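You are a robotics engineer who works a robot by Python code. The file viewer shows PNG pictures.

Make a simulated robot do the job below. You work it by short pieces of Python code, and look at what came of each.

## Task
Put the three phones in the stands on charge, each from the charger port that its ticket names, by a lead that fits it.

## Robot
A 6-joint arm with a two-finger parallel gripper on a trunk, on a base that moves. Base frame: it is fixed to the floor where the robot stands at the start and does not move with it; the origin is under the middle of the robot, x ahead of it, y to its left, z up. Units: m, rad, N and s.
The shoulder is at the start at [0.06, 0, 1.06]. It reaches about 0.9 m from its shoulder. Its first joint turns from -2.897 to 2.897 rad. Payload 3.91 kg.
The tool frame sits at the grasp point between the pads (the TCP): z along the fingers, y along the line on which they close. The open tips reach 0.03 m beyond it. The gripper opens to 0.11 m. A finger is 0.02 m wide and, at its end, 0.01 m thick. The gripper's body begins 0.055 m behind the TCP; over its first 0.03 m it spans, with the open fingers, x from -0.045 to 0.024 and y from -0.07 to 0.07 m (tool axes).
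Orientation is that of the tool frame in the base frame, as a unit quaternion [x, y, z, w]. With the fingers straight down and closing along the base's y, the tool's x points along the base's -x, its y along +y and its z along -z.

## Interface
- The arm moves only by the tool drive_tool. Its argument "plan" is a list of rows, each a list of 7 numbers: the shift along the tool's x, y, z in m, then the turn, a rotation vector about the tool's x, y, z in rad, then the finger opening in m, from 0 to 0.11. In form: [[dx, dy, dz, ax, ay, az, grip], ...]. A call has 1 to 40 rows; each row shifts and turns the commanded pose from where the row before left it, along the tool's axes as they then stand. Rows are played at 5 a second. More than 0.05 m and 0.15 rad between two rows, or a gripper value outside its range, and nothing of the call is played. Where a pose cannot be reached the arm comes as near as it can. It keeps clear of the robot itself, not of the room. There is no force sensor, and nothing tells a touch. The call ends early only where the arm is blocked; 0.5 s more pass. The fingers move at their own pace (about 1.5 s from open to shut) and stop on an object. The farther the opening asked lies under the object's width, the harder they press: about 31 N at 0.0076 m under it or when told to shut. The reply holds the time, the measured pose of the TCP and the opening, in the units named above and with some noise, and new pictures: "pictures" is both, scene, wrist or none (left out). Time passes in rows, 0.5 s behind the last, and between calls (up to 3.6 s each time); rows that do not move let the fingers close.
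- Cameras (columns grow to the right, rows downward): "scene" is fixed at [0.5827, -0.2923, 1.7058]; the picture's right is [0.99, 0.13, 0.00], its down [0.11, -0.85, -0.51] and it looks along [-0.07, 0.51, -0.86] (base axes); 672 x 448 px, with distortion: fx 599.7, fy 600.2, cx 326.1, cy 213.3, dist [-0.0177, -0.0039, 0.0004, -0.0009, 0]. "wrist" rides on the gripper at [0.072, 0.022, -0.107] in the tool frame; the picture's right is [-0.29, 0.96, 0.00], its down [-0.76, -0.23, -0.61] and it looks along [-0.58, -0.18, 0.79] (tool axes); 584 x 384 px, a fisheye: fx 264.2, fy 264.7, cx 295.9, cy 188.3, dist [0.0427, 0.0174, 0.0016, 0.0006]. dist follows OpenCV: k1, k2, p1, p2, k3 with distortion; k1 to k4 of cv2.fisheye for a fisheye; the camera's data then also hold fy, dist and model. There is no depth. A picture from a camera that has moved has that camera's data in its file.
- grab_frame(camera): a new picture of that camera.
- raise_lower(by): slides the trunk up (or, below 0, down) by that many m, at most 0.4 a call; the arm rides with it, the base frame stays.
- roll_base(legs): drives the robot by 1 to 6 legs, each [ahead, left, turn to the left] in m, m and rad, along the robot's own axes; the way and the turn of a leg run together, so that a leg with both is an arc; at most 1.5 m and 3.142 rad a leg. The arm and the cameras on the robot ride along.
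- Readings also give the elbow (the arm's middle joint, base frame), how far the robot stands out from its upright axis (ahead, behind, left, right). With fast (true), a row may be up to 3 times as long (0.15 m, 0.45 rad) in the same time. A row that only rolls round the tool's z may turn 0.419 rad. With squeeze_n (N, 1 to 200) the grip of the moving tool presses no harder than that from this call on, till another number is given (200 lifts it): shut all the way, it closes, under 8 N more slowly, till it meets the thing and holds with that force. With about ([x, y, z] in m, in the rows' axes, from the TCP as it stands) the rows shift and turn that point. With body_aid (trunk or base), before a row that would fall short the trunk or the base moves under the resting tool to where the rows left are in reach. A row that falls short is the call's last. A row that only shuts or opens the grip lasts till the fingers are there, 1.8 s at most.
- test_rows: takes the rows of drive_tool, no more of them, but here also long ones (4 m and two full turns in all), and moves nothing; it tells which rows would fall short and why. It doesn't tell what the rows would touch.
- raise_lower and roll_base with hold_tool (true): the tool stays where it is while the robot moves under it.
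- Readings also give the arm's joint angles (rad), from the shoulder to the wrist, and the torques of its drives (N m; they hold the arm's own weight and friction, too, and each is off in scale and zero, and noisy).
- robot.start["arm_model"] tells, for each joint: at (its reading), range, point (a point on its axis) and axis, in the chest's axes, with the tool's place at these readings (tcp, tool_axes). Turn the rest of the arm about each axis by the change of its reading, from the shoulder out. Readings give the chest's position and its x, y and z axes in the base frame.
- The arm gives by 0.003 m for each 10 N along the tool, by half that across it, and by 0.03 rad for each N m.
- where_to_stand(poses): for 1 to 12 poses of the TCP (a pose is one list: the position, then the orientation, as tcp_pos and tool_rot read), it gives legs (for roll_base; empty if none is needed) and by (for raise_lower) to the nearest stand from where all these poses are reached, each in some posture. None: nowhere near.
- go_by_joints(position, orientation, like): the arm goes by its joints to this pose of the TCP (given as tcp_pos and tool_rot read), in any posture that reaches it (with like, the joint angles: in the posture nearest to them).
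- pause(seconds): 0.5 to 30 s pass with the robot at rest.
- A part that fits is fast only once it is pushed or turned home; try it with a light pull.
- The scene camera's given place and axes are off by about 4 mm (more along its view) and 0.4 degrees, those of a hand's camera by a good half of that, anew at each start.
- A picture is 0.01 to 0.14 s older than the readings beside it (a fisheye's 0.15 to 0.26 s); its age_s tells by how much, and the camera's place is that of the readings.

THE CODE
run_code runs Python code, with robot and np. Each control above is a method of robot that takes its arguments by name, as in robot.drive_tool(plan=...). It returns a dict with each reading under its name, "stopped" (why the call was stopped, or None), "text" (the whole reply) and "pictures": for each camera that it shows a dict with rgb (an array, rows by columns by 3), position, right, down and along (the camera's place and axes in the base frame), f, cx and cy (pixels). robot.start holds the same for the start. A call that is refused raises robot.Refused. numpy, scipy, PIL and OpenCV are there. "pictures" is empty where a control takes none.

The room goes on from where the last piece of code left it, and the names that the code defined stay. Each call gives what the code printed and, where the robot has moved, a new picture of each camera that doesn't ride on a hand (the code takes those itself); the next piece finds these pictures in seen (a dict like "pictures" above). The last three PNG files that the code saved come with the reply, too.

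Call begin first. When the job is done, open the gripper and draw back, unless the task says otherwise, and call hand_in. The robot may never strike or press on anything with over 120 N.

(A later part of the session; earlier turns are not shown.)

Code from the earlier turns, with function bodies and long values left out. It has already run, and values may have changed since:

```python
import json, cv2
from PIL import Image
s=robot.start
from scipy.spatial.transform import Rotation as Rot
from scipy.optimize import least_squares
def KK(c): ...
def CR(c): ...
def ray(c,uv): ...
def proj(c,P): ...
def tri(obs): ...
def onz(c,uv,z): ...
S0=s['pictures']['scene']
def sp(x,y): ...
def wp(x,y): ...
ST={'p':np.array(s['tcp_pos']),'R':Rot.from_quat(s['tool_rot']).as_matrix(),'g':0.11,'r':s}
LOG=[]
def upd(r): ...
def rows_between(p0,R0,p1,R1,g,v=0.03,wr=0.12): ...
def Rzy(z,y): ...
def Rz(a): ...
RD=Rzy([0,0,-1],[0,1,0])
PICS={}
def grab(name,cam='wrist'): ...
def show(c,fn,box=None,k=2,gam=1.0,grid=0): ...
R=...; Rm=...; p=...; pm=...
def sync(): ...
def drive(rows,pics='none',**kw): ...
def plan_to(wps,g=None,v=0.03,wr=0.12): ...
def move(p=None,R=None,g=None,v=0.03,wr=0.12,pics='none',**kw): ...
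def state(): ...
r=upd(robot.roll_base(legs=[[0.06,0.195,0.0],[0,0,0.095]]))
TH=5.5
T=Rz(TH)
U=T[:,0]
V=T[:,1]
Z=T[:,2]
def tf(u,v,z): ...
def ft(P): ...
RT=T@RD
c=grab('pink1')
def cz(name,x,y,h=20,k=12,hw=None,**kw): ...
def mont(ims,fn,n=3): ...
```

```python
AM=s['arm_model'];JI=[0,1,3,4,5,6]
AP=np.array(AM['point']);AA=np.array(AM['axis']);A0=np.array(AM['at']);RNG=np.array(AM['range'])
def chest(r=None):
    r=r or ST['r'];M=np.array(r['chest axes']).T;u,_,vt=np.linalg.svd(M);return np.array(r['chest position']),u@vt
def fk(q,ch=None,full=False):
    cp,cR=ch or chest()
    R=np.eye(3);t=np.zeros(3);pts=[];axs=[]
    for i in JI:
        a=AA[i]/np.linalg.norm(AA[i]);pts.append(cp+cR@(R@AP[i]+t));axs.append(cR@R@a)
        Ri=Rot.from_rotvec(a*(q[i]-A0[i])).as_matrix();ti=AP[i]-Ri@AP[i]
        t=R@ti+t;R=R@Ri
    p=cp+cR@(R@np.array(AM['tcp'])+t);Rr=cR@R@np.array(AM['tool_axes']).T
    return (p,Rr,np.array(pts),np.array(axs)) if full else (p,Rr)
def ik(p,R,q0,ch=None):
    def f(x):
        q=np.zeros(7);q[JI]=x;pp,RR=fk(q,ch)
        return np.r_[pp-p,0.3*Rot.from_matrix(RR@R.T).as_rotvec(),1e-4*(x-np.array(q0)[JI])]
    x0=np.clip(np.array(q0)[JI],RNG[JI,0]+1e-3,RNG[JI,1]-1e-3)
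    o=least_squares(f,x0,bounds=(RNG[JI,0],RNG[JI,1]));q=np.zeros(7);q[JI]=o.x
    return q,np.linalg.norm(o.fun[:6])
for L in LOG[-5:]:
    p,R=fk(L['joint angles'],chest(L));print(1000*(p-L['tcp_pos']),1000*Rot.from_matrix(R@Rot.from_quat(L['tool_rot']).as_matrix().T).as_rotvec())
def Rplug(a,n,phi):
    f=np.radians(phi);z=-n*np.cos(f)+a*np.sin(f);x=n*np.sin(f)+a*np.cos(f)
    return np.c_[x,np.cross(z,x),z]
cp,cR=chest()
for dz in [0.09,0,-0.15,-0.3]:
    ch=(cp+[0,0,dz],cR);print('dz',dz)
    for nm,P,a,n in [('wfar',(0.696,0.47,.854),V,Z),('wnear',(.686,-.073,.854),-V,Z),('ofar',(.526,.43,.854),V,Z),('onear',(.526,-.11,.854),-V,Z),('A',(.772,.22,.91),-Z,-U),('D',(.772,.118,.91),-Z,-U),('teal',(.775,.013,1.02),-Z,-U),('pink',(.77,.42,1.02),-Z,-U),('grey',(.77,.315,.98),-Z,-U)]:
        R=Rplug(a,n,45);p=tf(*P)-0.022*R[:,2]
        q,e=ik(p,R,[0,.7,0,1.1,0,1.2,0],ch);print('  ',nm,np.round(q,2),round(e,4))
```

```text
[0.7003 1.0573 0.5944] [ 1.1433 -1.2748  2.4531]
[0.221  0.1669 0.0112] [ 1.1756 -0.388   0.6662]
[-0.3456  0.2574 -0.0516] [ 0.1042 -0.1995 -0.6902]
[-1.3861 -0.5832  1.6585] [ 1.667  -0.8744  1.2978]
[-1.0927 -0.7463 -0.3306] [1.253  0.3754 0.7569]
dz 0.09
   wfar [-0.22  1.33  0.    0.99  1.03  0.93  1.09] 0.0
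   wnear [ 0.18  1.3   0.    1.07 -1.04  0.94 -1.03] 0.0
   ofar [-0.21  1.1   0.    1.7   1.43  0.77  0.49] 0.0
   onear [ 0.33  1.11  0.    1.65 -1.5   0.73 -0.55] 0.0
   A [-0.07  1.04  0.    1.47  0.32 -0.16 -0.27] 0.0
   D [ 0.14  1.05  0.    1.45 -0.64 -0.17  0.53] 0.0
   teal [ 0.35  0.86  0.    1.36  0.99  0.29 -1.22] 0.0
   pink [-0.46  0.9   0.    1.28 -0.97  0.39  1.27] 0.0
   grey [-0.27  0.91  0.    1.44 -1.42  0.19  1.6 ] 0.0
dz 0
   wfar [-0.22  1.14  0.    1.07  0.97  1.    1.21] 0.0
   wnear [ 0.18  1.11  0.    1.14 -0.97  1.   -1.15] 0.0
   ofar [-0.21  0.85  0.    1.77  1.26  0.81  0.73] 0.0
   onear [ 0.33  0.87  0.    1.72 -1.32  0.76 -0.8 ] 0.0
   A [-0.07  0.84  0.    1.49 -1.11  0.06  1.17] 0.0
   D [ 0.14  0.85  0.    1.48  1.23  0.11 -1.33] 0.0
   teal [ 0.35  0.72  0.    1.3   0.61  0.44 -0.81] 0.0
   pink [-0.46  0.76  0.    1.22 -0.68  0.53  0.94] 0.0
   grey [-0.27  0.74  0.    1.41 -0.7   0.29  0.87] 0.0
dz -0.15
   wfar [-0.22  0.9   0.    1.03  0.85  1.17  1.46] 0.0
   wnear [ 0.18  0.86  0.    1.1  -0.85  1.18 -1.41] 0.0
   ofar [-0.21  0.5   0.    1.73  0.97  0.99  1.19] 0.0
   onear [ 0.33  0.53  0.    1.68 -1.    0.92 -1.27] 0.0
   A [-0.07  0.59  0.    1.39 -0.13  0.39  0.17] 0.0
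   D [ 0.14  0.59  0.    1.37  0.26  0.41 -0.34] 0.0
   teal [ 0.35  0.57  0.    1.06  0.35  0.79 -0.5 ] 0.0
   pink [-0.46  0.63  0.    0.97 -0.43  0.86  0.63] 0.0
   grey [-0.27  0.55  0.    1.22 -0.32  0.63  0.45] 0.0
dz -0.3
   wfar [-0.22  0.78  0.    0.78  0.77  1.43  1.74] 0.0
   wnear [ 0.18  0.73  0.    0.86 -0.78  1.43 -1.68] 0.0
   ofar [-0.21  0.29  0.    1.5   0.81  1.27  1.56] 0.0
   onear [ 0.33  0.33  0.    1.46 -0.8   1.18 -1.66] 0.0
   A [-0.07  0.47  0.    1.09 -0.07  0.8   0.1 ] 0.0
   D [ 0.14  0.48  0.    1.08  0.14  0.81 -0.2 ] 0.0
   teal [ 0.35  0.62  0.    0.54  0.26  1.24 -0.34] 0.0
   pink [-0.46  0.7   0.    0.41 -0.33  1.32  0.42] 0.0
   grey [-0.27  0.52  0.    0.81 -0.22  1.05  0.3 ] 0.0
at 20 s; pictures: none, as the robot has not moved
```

```python
move(tf(0.60,0.25,1.06),RT);state()
r=upd(robot.raise_lower(by=-0.18,hold_tool=True));sync();print(r['text'])
move(tf(0.60,0.42,0.97),RT);state();c=grab('f0')
move(tf(0.565,0.445,0.915),RT);state();c=grab('f1');a=show(c,'a.png')
move(tf(0.675,0.47,0.915),RT);state();c=grab('f2');a=show(c,'b.png')
move(tf(0.60,0.42,0.97),RT);state()
```

```text
t 23.1 p [0.5751 0.3063 1.0598] err mm [ 1.8 -0.1 -0.2] mrad [-4. -4.  0.] gap 0.1098 q [-0.14, 0.517, 0.0, 1.347, -0.003, 1.276, 0.14] tau [0.35, -14.52, -0.6, -6.09, 0.03, 0.05, -0.03]
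time_s: 26.3
tcp_pos: [0.5757, 0.307, 1.0602]
tool_rot: [-0.048, 0.999, -0.002, 0.002]
finger_gap: 0.1098
joint angles: [-0.14, 0.454, 0.0, 0.892, -0.003, 1.794, 0.14]
joint torques: [0.51, -13.57, -0.26, -6.65, 0.0, -0.01, 0.04]
elbow: [0.247, 0.228, 1.2199]
trunk travel left (down, up): [-0.32, 0.27]
robot x, y, heading: [0.0606, 0.192, 0.093]
stands out: [0.569, 0.296, 0.296, 0.296]
chest position: [0.0604, 0.1924, 0.8796]
chest axes: [[0.9956, 0.0932, -0.0007], [-0.0932, 0.9956, -0.0006], [0.0006, 0.0007, 1.0]]
t 28.2 p [0.5587 0.4767 0.9702] err mm [1.7 1.1 0.2] mrad [ 2.  0. -4.] gap 0.1098 q [-0.473, 0.597, 0.0, 0.948, 0.002, 1.593, 0.475] tau [-0.19, -16.22, -0.41, -6.35, 0.1, -0.07, -0.02]
t 29.1 p [0.5199 0.4987 0.9124] err mm [ 0.2  1.6 -2.6] mrad [ 2. -2. -4.] gap 0.1098 q [-0.55, 0.569, 0.0, 1.162, 0.002, 1.407, 0.55] tau [0.55, -14.98, -0.39, -7.2, 0.1, 0.15, 0.01]
t 30.4 p [0.6251 0.5352 0.9135] err mm [-1.7  2.7 -1.5] mrad [ 2.  2. -4.] gap 0.1098 q [-0.49, 0.911, 0.0, 0.593, 0.003, 1.637, 0.492] tau [-0.13, -20.65, -0.54, -7.06, -0.03, 0.03, 0.01]
t 31.6 p [0.5571 0.4749 0.9695] err mm [ 0.1 -0.7 -0.5] mrad [ 4. -2. -4.] gap 0.1098 q [-0.469, 0.59, 0.0, 0.963, 0.003, 1.583, 0.471] tau [0.29, -15.42, -0.58, -7.22, -0.02, 0.09, -0.01]
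at 32 s; pictures: scene, a.png, b.png
```

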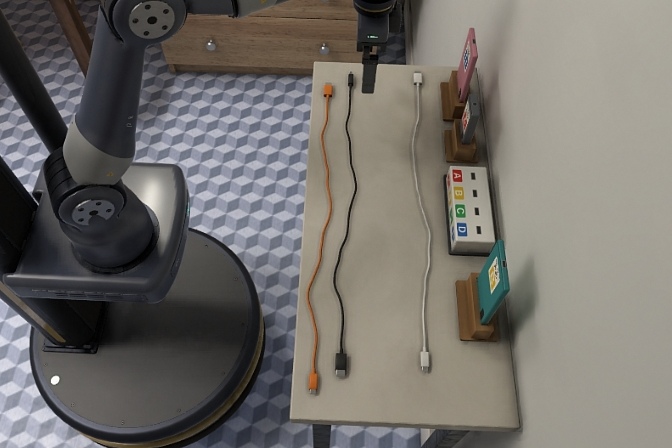

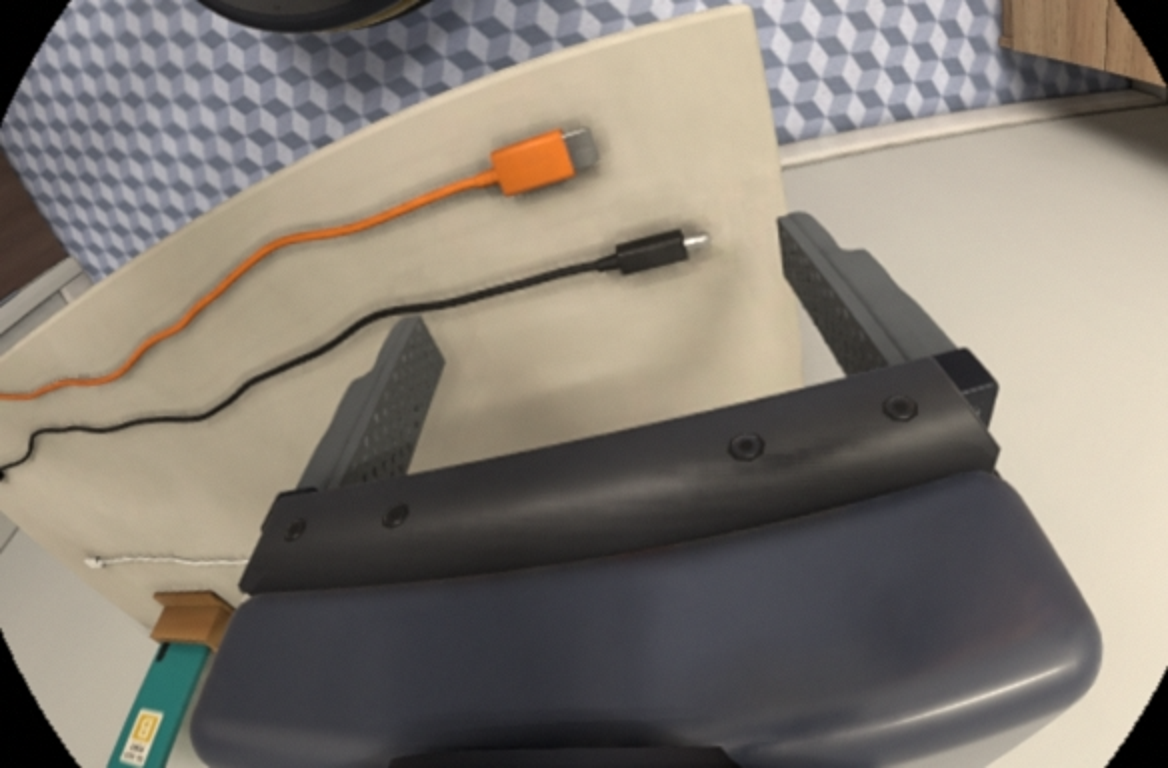

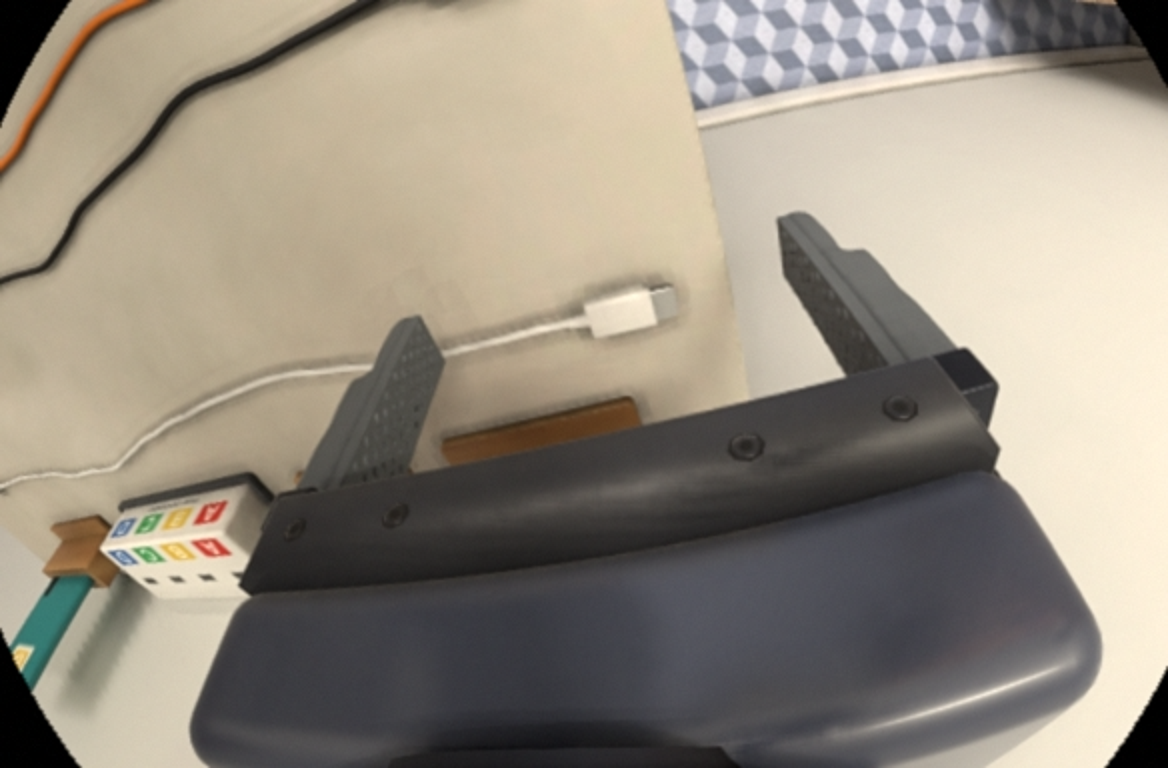

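```python
RI=Rplug(-Z,-U,45)
move(tf(0.60,0.2,1.05),RT)
print('x of RI',RI[:,0],'x of RT',RT[:,0])
move(tf(0.62,0.17,1.02),RI);state();c=grab('c0');show(c,'a.png')
al=S0['along']
Rp=Rzy(U,al)
print(robot.test_rows(plan=plan_to([(tf(0.70,0.1,1.12),Rp)]))['text'])
```

```text
x of RI [-0.7039 -0.0678 -0.7071] x of RT [-0.9954 -0.0958  0.    ]
t 35.5 p [0.599  0.2278 1.0201] err mm [-1.9 -0.8  0.1] mrad [2. 3. 4.] gap 0.1098 q [0.049, 0.105, 0.0, 1.618, 0.066, 0.639, -0.089] tau [-0.25, -8.33, -0.54, -7.31, 0.01, -0.85, 0.09]
would fall short: row 8, 9, 10, 11 (row 8: the arm can't take that pose from this posture; short by 0.012 m and 0.087 rad; another posture of the arm reaches the last pose; with body_aid the robot looks for a place from which the rows are in reach)
at 35 s; pictures: scene, a.png
```

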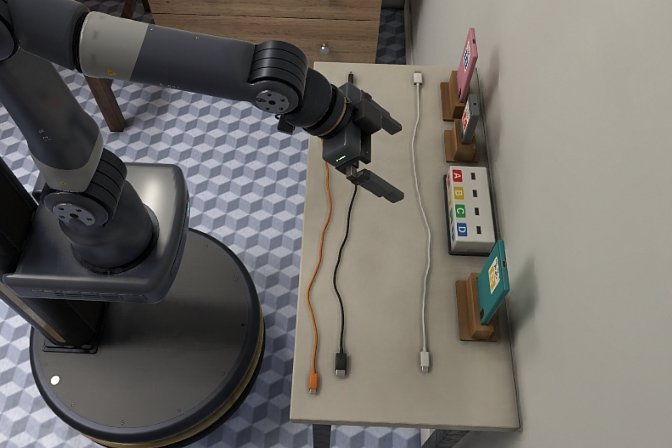

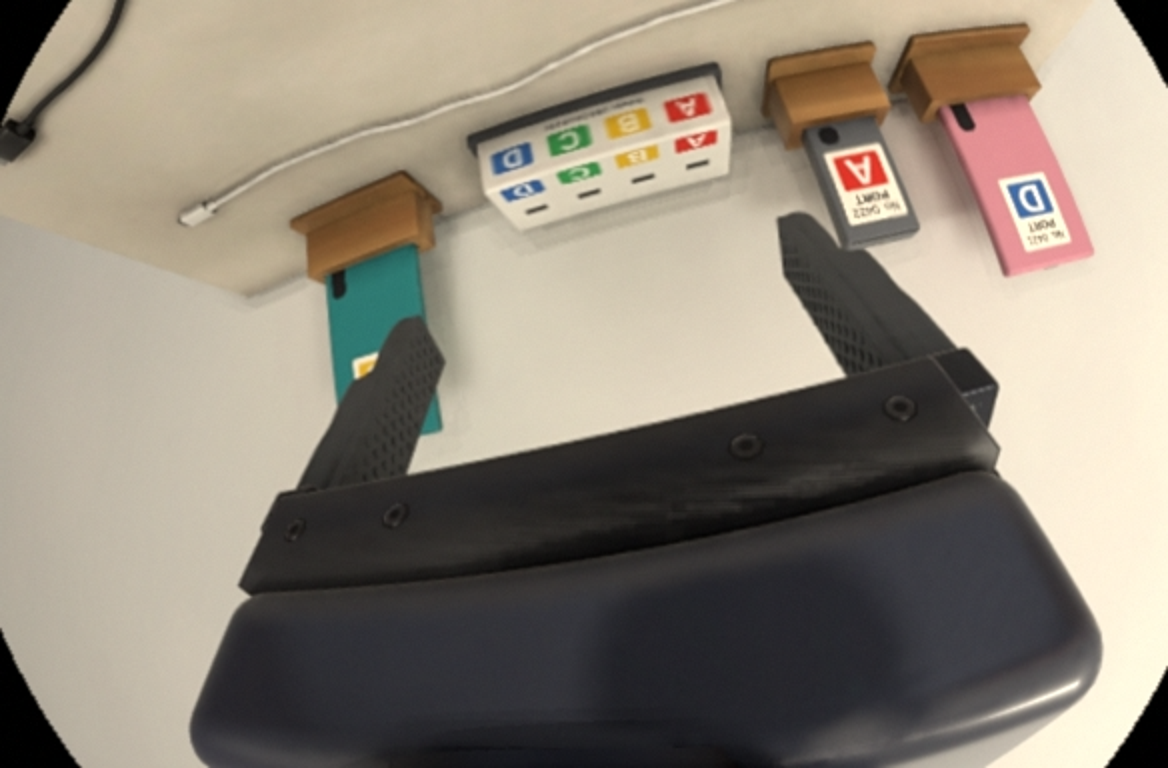

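```python
def overlay(c,box,k,lines=(),pts=(),gam=1.0,grid=0):
    a=show(c,None,box,k,gam,grid).copy();x0,y0=int(round(box[0])),int(round(box[1]))
    def px(P): 
        q=proj(c,np.array(P).reshape(-1,3));return (q-[x0,y0]+.5)*k-.5
    for L,col in lines:
        q=px(L);cv2.polylines(a,[np.round(q*16).astype(np.int32)],False,col,1,cv2.LINE_AA,4)
    for P,col in pts:
        for q in px(P): cv2.circle(a,tuple(np.round(q*16).astype(int)),32,col,-1,cv2.LINE_AA,4)
    return a
def toolgrid(p,R):
    L=[]
    for z in [0.03,0,-0.055,-0.1,-0.15]:
        L.append((p+np.array([[-0.1,0,z],[0.1,0,z]])@R.T,(255,255,0)))
    for x in [-0.1,-0.045,0,0.05,0.1]:
        L.append((p+np.array([[x,0,0.03],[x,0,-0.15]])@R.T,(0,255,255)))
    return L
a=overlay(S0,(50,40,250,280),4,toolgrid(np.array(s['tcp_pos']),Rot.from_quat(s['tool_rot']).as_matrix()),gam=.6)
S1=grab('s1','scene')
b=overlay(S1,(240,10,440,250),4,toolgrid(ST['p'],ST['R']),gam=.6)
mont([a,b],'a.png',2)
```

```text
at 35 s; pictures: a.png
```

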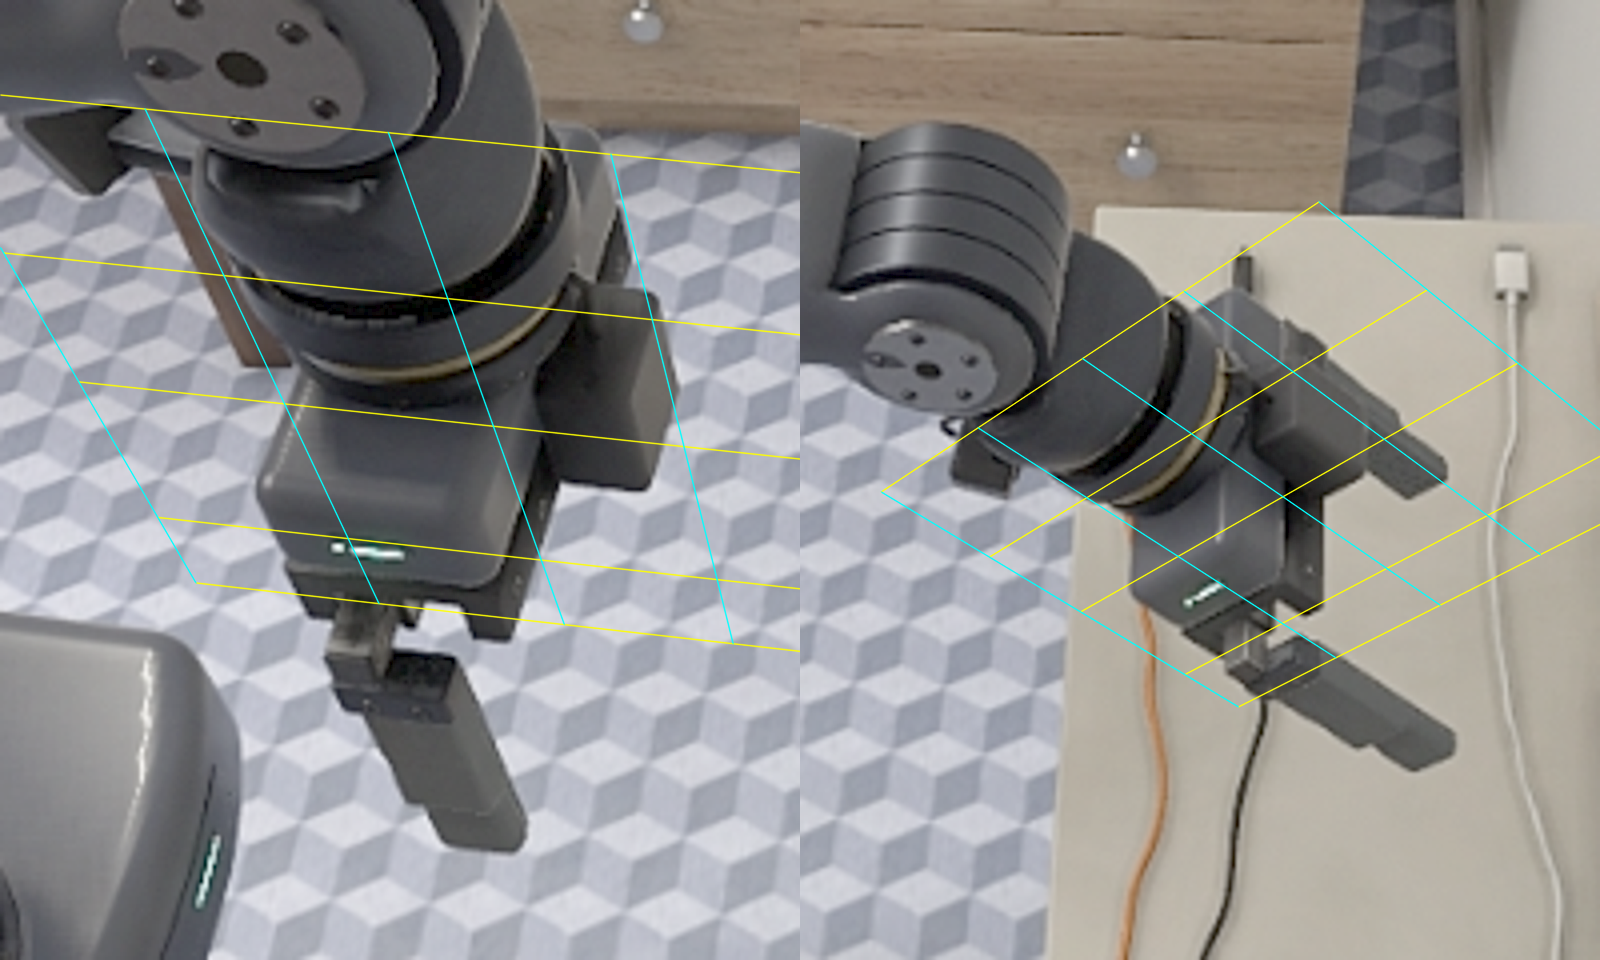

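```python
def grip(g,**kw):
    return drive([[0,0,0,0,0,0,float(g)]],**kw)
def settle(t=0.5): return upd(robot.pause(seconds=t))
def snap(name,cam='wrist'):
    c=grab(name,cam);c['r']=LOG[-1];c['gap']=ST['r']['finger_gap'];return c
for g in [0.11,0.07,0.035,0.016,0.0]:
    grip(g);settle();c=snap('g%03d'%(g*1000));print(c['gap'])
mont([show(PICS[n],None,(180,80,460,260),3,.7) for n in ['g070','g035','g016','g000']],'a.png',2)
grip(0.11)
views=[((0.70,0.17,0.99),45,0,0),((0.72,0.17,0.97),60,0,0),((0.70,0.13,1.06),75,0,0),((0.70,0.20,1.06),90,0,0),((0.66,0.17,1.0),90,0,0),((0.68,0.15,1.04),70,25,0),((0.68,0.20,1.04),70,-25,0),((0.68,0.17,1.05),70,0,20),((0.68,0.17,1.05),70,0,-20),
((0.71,0.03,1.07),50,0,0),((0.70,0.0,1.05),70,15,0),((0.69,0.06,1.05),85,-15,0),
((0.71,0.32,1.06),50,0,0),((0.70,0.36,1.05),75,-15,0),((0.71,0.42,1.07),50,0,0),((0.69,0.40,1.05),75,20,0)]
for i,(P,phi,yaw,roll) in enumerate(views):
    R=Rz(yaw)@Rot.from_rotvec(U*np.radians(roll)).as_matrix()@Rplug(-Z,-U,phi)
    rows=plan_to([(tf(*P),R)])
    t=robot.test_rows(plan=rows)['text']
    if 'would fall short' in t: print(i,t);continue
    drive(rows);settle();c=snap('k%d'%i);print(i,1000*(ST['R'].T@(c['position']-ST['p'])),1000*(ST['p']-ST['cp']))
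mont([PICS['k%d'%i]['rgb'][:260] for i in range(16) if 'k%d'%i in PICS],'b.png',3)
```

```text
0.1098
0.0699
0.0352
0.0159
0.0001
0 [  71.8946   22.3981 -108.4034] [-0.4836 -0.1094 -2.    ]
1 [  70.698    22.3676 -107.1906] [-2.3915 -0.5263 -1.4   ]
2 [  72.676    21.2477 -108.8299] [-1.2174  2.1065  0.9   ]
3 [  72.9852   23.3991 -108.7328] [ 0.8918 -3.5713 -1.5   ]
4 [  70.5837   22.8042 -107.0426] [-0.0677 -3.7756  1.6   ]
5 [  71.8157   22.5746 -108.7274] [-1.6926 -1.2845 -0.7   ]
6 [  73.8885   21.3837 -106.4719] [-0.1003 -2.0544 -0.3   ]
7 [  70.9821   23.8164 -109.9532] [-0.5756 -0.8925 -1.4   ]
8 [  72.2666   20.623  -108.2708] [ 0.6244 -1.1925 -0.4   ]
9 [  70.8205   21.2426 -108.0718] [-1.5559 -0.1124  1.2   ]
10 [  70.8179   22.1791 -109.4828] [-1.7773 -0.492  -2.3   ]
11 [  71.8131   22.381  -107.2401] [-0.8726 -0.7573 -2.2   ]
12 [  71.4963   21.7975 -108.2173] [0.4393 1.7227 0.2   ]
13 [  72.6596   21.0273 -108.8882] [-0.0729 -0.7347  0.2   ]
14 [  71.8083   22.9166 -106.7158] [-0.7761 -2.8169  0.3   ]
15 [  69.9114   21.0205 -109.3591] [-2.0851 -1.492  -0.6   ]
at 76 s; pictures: scene, a.png, b.png
```

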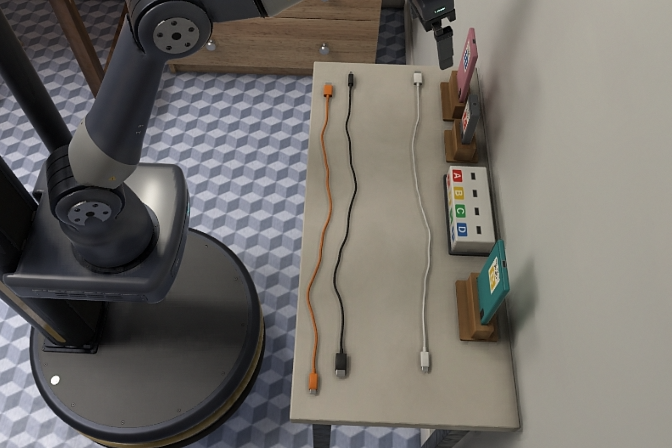

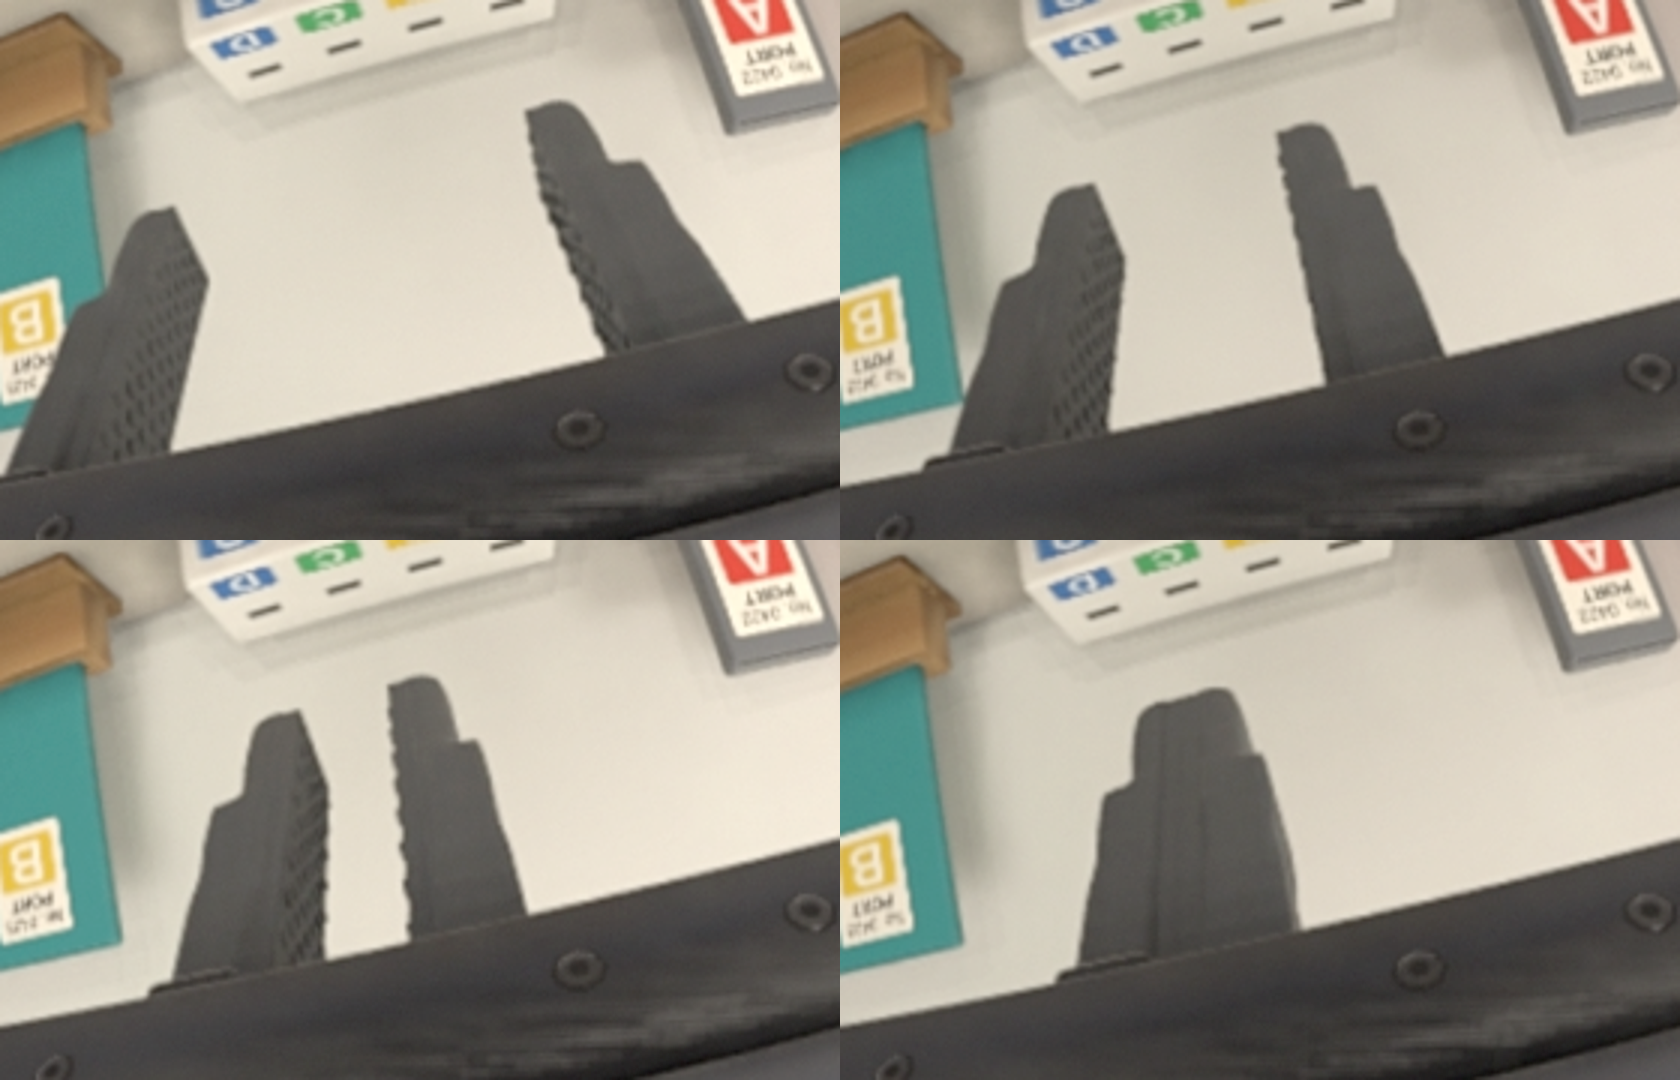

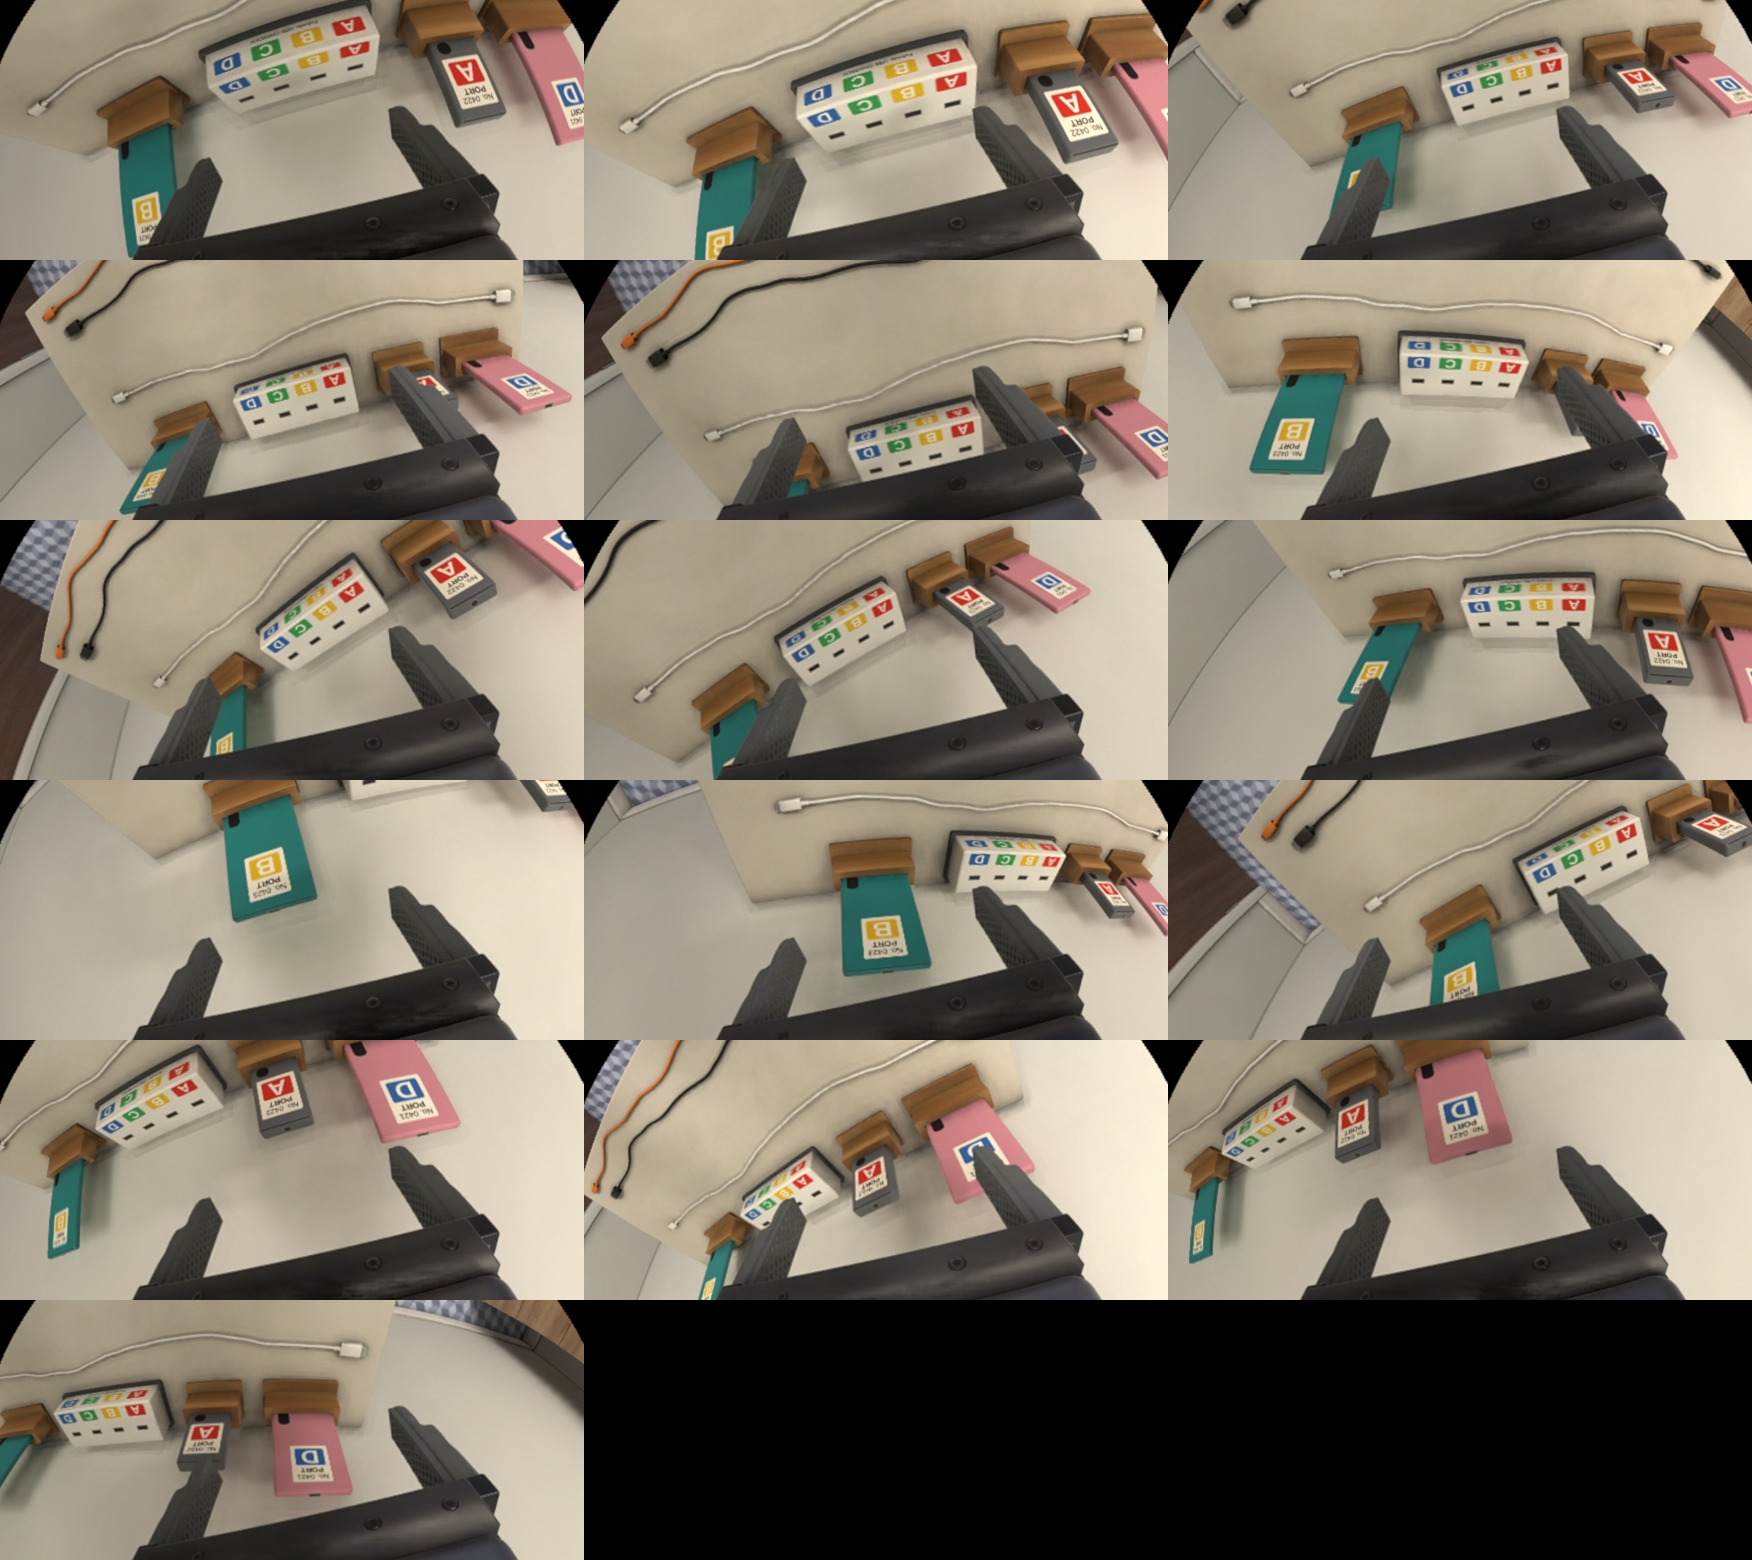

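```python
from scipy import ndimage as ndi
def lin(im): return (im/255.)**2.2
def blob(c,uv,rad=9,frac=.5):
    g=c['rgb'].astype(float).mean(2);x,y=int(round(uv[0])),int(round(uv[1]))
    R=rad+6
    if x<R or y<R or x>=g.shape[1]-R or y>=g.shape[0]-R: return None
    w=g[y-R:y+R+1,x-R:x+R+1];sm=ndi.gaussian_filter(w,.7)
    yy,xx=np.mgrid[-R:R+1,-R:R+1]
    m=np.hypot(xx,yy)<=rad*.6
    j=np.argmin(np.where(m,sm,999));py,px=np.unravel_index(j,w.shape)
    near=np.hypot(xx-xx[py,px],yy-yy[py,px])<=7
    bg=np.percentile(w[near],70);lo=sm[py,px]
    lab,_=ndi.label(sm<lo+frac*(bg-lo));M=lab==lab[py,px]
    if M[0].any() or M[-1].any() or M[:,0].any() or M[:,-1].any() or M.sum()>130 or bg-lo<15: return None
    M2=ndi.binary_dilation(M,iterations=1)
    wt=np.clip((bg-w)/(bg-lo)-.15,0,.75)*M2
    return np.array([x+(wt*xx).sum()/wt.sum(),y+(wt*yy).sum()/wt.sum()]),M.sum()
FP={}
FP['A']=tri([(PICS['teal1'],wp(956,160)),(PICS['grey1'],wp(467,280))])[0]
FP['B']=tri([(PICS['teal1'],wp(906,170)),(PICS['grey1'],wp(419,296))])[0]
FP['C']=tri([(PICS['teal1'],wp(854,181)),(PICS['grey1'],wp(374,312))])[0]
FP['D']=tri([(PICS['teal1'],wp(799,192)),(PICS['grey1'],wp(333,326))])[0]
FP['teal']=tri([(PICS['teal1'],wp(593,363)),(S0,sp(674,762))])[0]
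FP['grey']=tri([(PICS['grey1'],wp(612,294)),(S0,sp(585,283))])[0]
FP['pink']=tri([(PICS['pink1'],wp(624,335)),(S0,sp(583,94))])[0]
for k in FP: print(k,ft(FP[k]))
names=['teal1','grey1','pink1','c0']+['k%d'%i for i in range(16)]
OB=[]
for n in names:
    for k,P in FP.items():
        uv=proj(PICS[n],P);b=blob(PICS[n],uv)
        if b is not None: OB.append((n,k,b[0],b[1]))
print(len(OB))
print('cam-derived tcp minus reading, minus fk')
for i in range(16):
    c=PICS['k%d'%i];L=c['r'];p,R=fk(L['joint angles'],chest(L))
    Rc=CR(c)
    if i==0: 
        RCT=Rot.from_matrix(np.array([PICS[n]['tR'].T@CR(PICS[n]) for n in names])).mean().as_matrix()
        PCT=np.mean([PICS[n]['tR'].T@(PICS[n]['position']-PICS[n]['tp']) for n in names],0);print(RCT,PCT)
    Rt=Rc@RCT.T;pt=c['position']-Rt@PCT
    print(i,np.round(1000*(pt-tf(*views[i][0])),1),np.round(1000*(pt-c['tp']),1),np.round(1000*(pt-p),1),np.round(1000*Rot.from_matrix(Rt@c['tR'].T).as_rotvec(),1),np.round(1000*Rot.from_matrix(Rt@R.T).as_rotvec(),1))
```

```text
A [0.7776 0.2305 0.8878]
B [0.7784 0.1963 0.8867]
C [0.7786 0.162  0.8873]
D [0.7782 0.128  0.8876]
teal [0.7733 0.0072 1.0058]
grey [0.772  0.3188 0.9592]
pink [0.7712 0.4224 0.9977]
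88
cam-derived tcp minus reading, minus fk
[[-0.29   -0.76   -0.5816]
 [ 0.957  -0.2304 -0.1762]
 [-0.     -0.6077  0.7942]] [ 0.0717  0.022  -0.1082]
0 [-0.9  0.1 -2.1] [-0.4  0.2 -0.1] [ 0.3  1.  -0.8] [-0.1  0.8 -1.2] [ 0.8  1.9 -0.5]
1 [-1.2 -0.5 -1.9] [ 1.2 -0.  -0.5] [ 0.9  0.9 -0. ] [ 0.1  0.8 -4.4] [-0.1  0.7 -1.8]
2 [-2.3  1.4  1.3] [-1.1 -0.7  0.4] [-0.5  1.4  1.8] [0.7 0.  1. ] [-0.7 -0.6  0.2]
3 [-0.2 -2.1 -0.7] [-1.1  1.5  0.8] [0.1 1.5 0.3] [ 2.6 -3.  -0.8] [ 0.4 -0.7 -1.1]
4 [ 0.7 -2.9  0.3] [ 0.7  0.9 -1.3] [ 0.7  1.6 -0.3] [-0.1  2.2  0.2] [-1.  -0.9  1. ]
5 [-2.3 -0.8 -0.2] [-0.6  0.5  0.5] [-0.3  1.5  0.7] [ 0.5 -0.5  1.4] [-1.3 -0.8  0.7]
6 [-1.6 -2.5 -2.2] [-1.5 -0.5 -1.9] [-0.3  0.1 -0.8] [-3.5 -2.6 -1.7] [-2.  -0.7  0.1]
7 [-0.6  0.4  1.1] [-0.1  1.3  2.5] [0.2 2.5 1.2] [ 1.2 -0.6  1.3] [1.  1.  0.7]
8 [ 0.3 -2.4  0.1] [-0.3 -1.2  0.5] [ 0.9 -0.6 -0.1] [ 0.4 -1.1  1.9] [ 1.3 -0.1  0.8]
9 [-0.8 -0.6  1.7] [ 0.8 -0.5  0.5] [ 0.3  1.  -0.3] [ 0.3 -0.4  1.5] [-2.2  0.1 -0.3]
10 [-1.5 -0.2 -0.8] [0.3 0.3 1.5] [0.4 1.8 0.8] [-2.2 -0.4  1.5] [-2.3  0.6 -0.4]
11 [-0.9 -0.6 -3.1] [-0.1  0.2 -0.9] [-0.2  1.1 -1. ] [-1.2  0.1 -1.2] [ 0.4  0.6 -0.2]
12 [0.6 1.6 0.4] [ 0.1 -0.2  0.2] [0.8 1.9 0.5] [-0.2 -0.2  0.4] [-1.2 -1.4  0.8]
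13 [-1.4 -1.6  0.6] [-1.4 -0.8  0.4] [0.4 0.7 1.1] [ 1.8 -0.3 -2.3] [ 2.3 -1.3 -1. ]
14 [-0.1 -1.5 -1.3] [ 0.6  1.3 -1.6] [ 1.   2.1 -1.5] [-0.5  2.9  3. ] [-0.3  1.3 -0. ]
15 [-0.4 -1.9  1. ] [ 1.7 -0.4  1.6] [1.  1.8 0.9] [-0.4  0.2 -0.8] [-0.2  1.1  0.7]
at 76 s; pictures: none, as the robot has not moved
```

```python
def rect(c,O,e1,e2,w,h,res=0.00025):
    a=np.arange(-w/2,w/2+1e-9,res);b=np.arange(-h/2,h/2+1e-9,res);A,B=np.meshgrid(a,b)
    P=O+A[...,None]*e1+B[...,None]*e2
    uv=proj(c,P.reshape(-1,3)).reshape(A.shape+(2,)).astype(np.float32)
    return cv2.remap(c['rgb'],uv[...,0],uv[...,1],cv2.INTER_CUBIC)
def ticks(a,res,step=0.01):
    a=a.copy();H,W=a.shape[:2]
    for i in range(-30,31):
        X=int(round((W-1)/2+i*step/res));Y=int(round((H-1)/2+i*step/res))
        if 0<=X<W: cv2.line(a,(X,0),(X,6),(255,0,0),1);cv2.putText(a,'%g'%round(i*step*1000,1),(X-8,18),0,.35,(255,0,0),1)
        if 0<=Y<H: cv2.line(a,(0,Y),(6,Y),(255,0,0),1);cv2.putText(a,'%g'%round(i*step*1000,1),(8,Y+4),0,.35,(255,0,0),1)
    return a
def camp(c,x,he):
    d=dict(c);R=Rot.from_rotvec(x[3:]).as_matrix()@CR(c)
    d['position']=c['position']+x[:3]+CR(c)@he[:3];R=R@Rot.from_rotvec(he[3:]).as_matrix()
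    d['right'],d['down'],d['along']=R.T;return d
def ba(OB,FP,names,sp_=0.0007,sr=0.0015,spx=.25):
    ks=list(FP);nf=len(ks);ni={n:i for i,n in enumerate(names)}
    by={n:([ks.index(o[1]) for o in OB if o[0]==n],np.array([o[2] for o in OB if o[0]==n])) for n in names}
    def f(x):
        he=x[:6];F=x[6:6+3*nf].reshape(-1,3);X=x[6+3*nf:].reshape(-1,6);r=[he/np.array([.003]*3+[.005]*3),(X/np.array([sp_]*3+[sr]*3)).ravel()]
        for n in names:
            if len(by[n][0]): r.append(((proj(camp(PICS[n],X[ni[n]],he),F[by[n][0]])-by[n][1])/spx).ravel())
        return np.concatenate(r)
    x0=np.r_[np.zeros(6),np.array([FP[k] for k in ks]).ravel(),np.zeros(6*len(names))]
    o=least_squares(f,x0,loss='soft_l1',f_scale=1.5,x_scale=1e-3,max_nfev=25)
    x=o.x;he=x[:6];F=x[6:6+3*nf].reshape(-1,3);X=x[6+3*nf:].reshape(-1,6)
    res=o.fun[6+6*len(names):]*spx
    print('he',he*1000,'sd',np.sqrt(np.diag(np.linalg.inv(o.jac.T@o.jac))[:6])*1000,'pose rms',X.std(0)*1000,'px med',np.median(abs(res)),'n>1',(abs(res)>1).sum(),len(res))
    return he,dict(zip(ks,F)),{n:camp(PICS[n],X[ni[n]],he) for n in names}
HE,F1,CA=ba(OB,FP,names)
for k in F1: print(k,ft(F1[k]))
zc=np.mean([F1[k][2] for k in 'ABCD'])
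a=[ticks(rect(CA[n],tf(.77,.18,zc),V,U,.18,.08),.00025) for n in ['k1','k3']]+[ticks(rect(CA[n],tf(.745,.18,.87),V,Z,.18,.08),.00025) for n in ['k0','c0']]
mont(a,'a.png',2)
a=[ticks(rect(CA[n],np.array(F1[k])-0.005*U-0.06*Z,V,-Z,.11,.16),.00025) for k,n in [('teal','k9'),('grey','k12'),('pink','k14')]]
mont(a,'b.png',3)
```

```text
he [-1.6169  1.6527 -2.798  -3.5651 -1.2979 -0.263 ] sd [1.0542 0.9879 0.7499 2.658  1.5167 1.6505] pose rms [0.4788 0.4433 0.5886 0.4487 0.7392 0.746 ] px med 0.037184132267739756 n>1 2 176
A [0.7771 0.2269 0.8914]
B [0.7772 0.1929 0.8915]
C [0.7772 0.1589 0.8915]
D [0.7772 0.1249 0.8917]
teal [0.7832 0.0034 0.9976]
grey [0.7703 0.3163 0.9681]
pink [0.7706 0.4214 1.0035]
at 76 s; pictures: a.png, b.png
```

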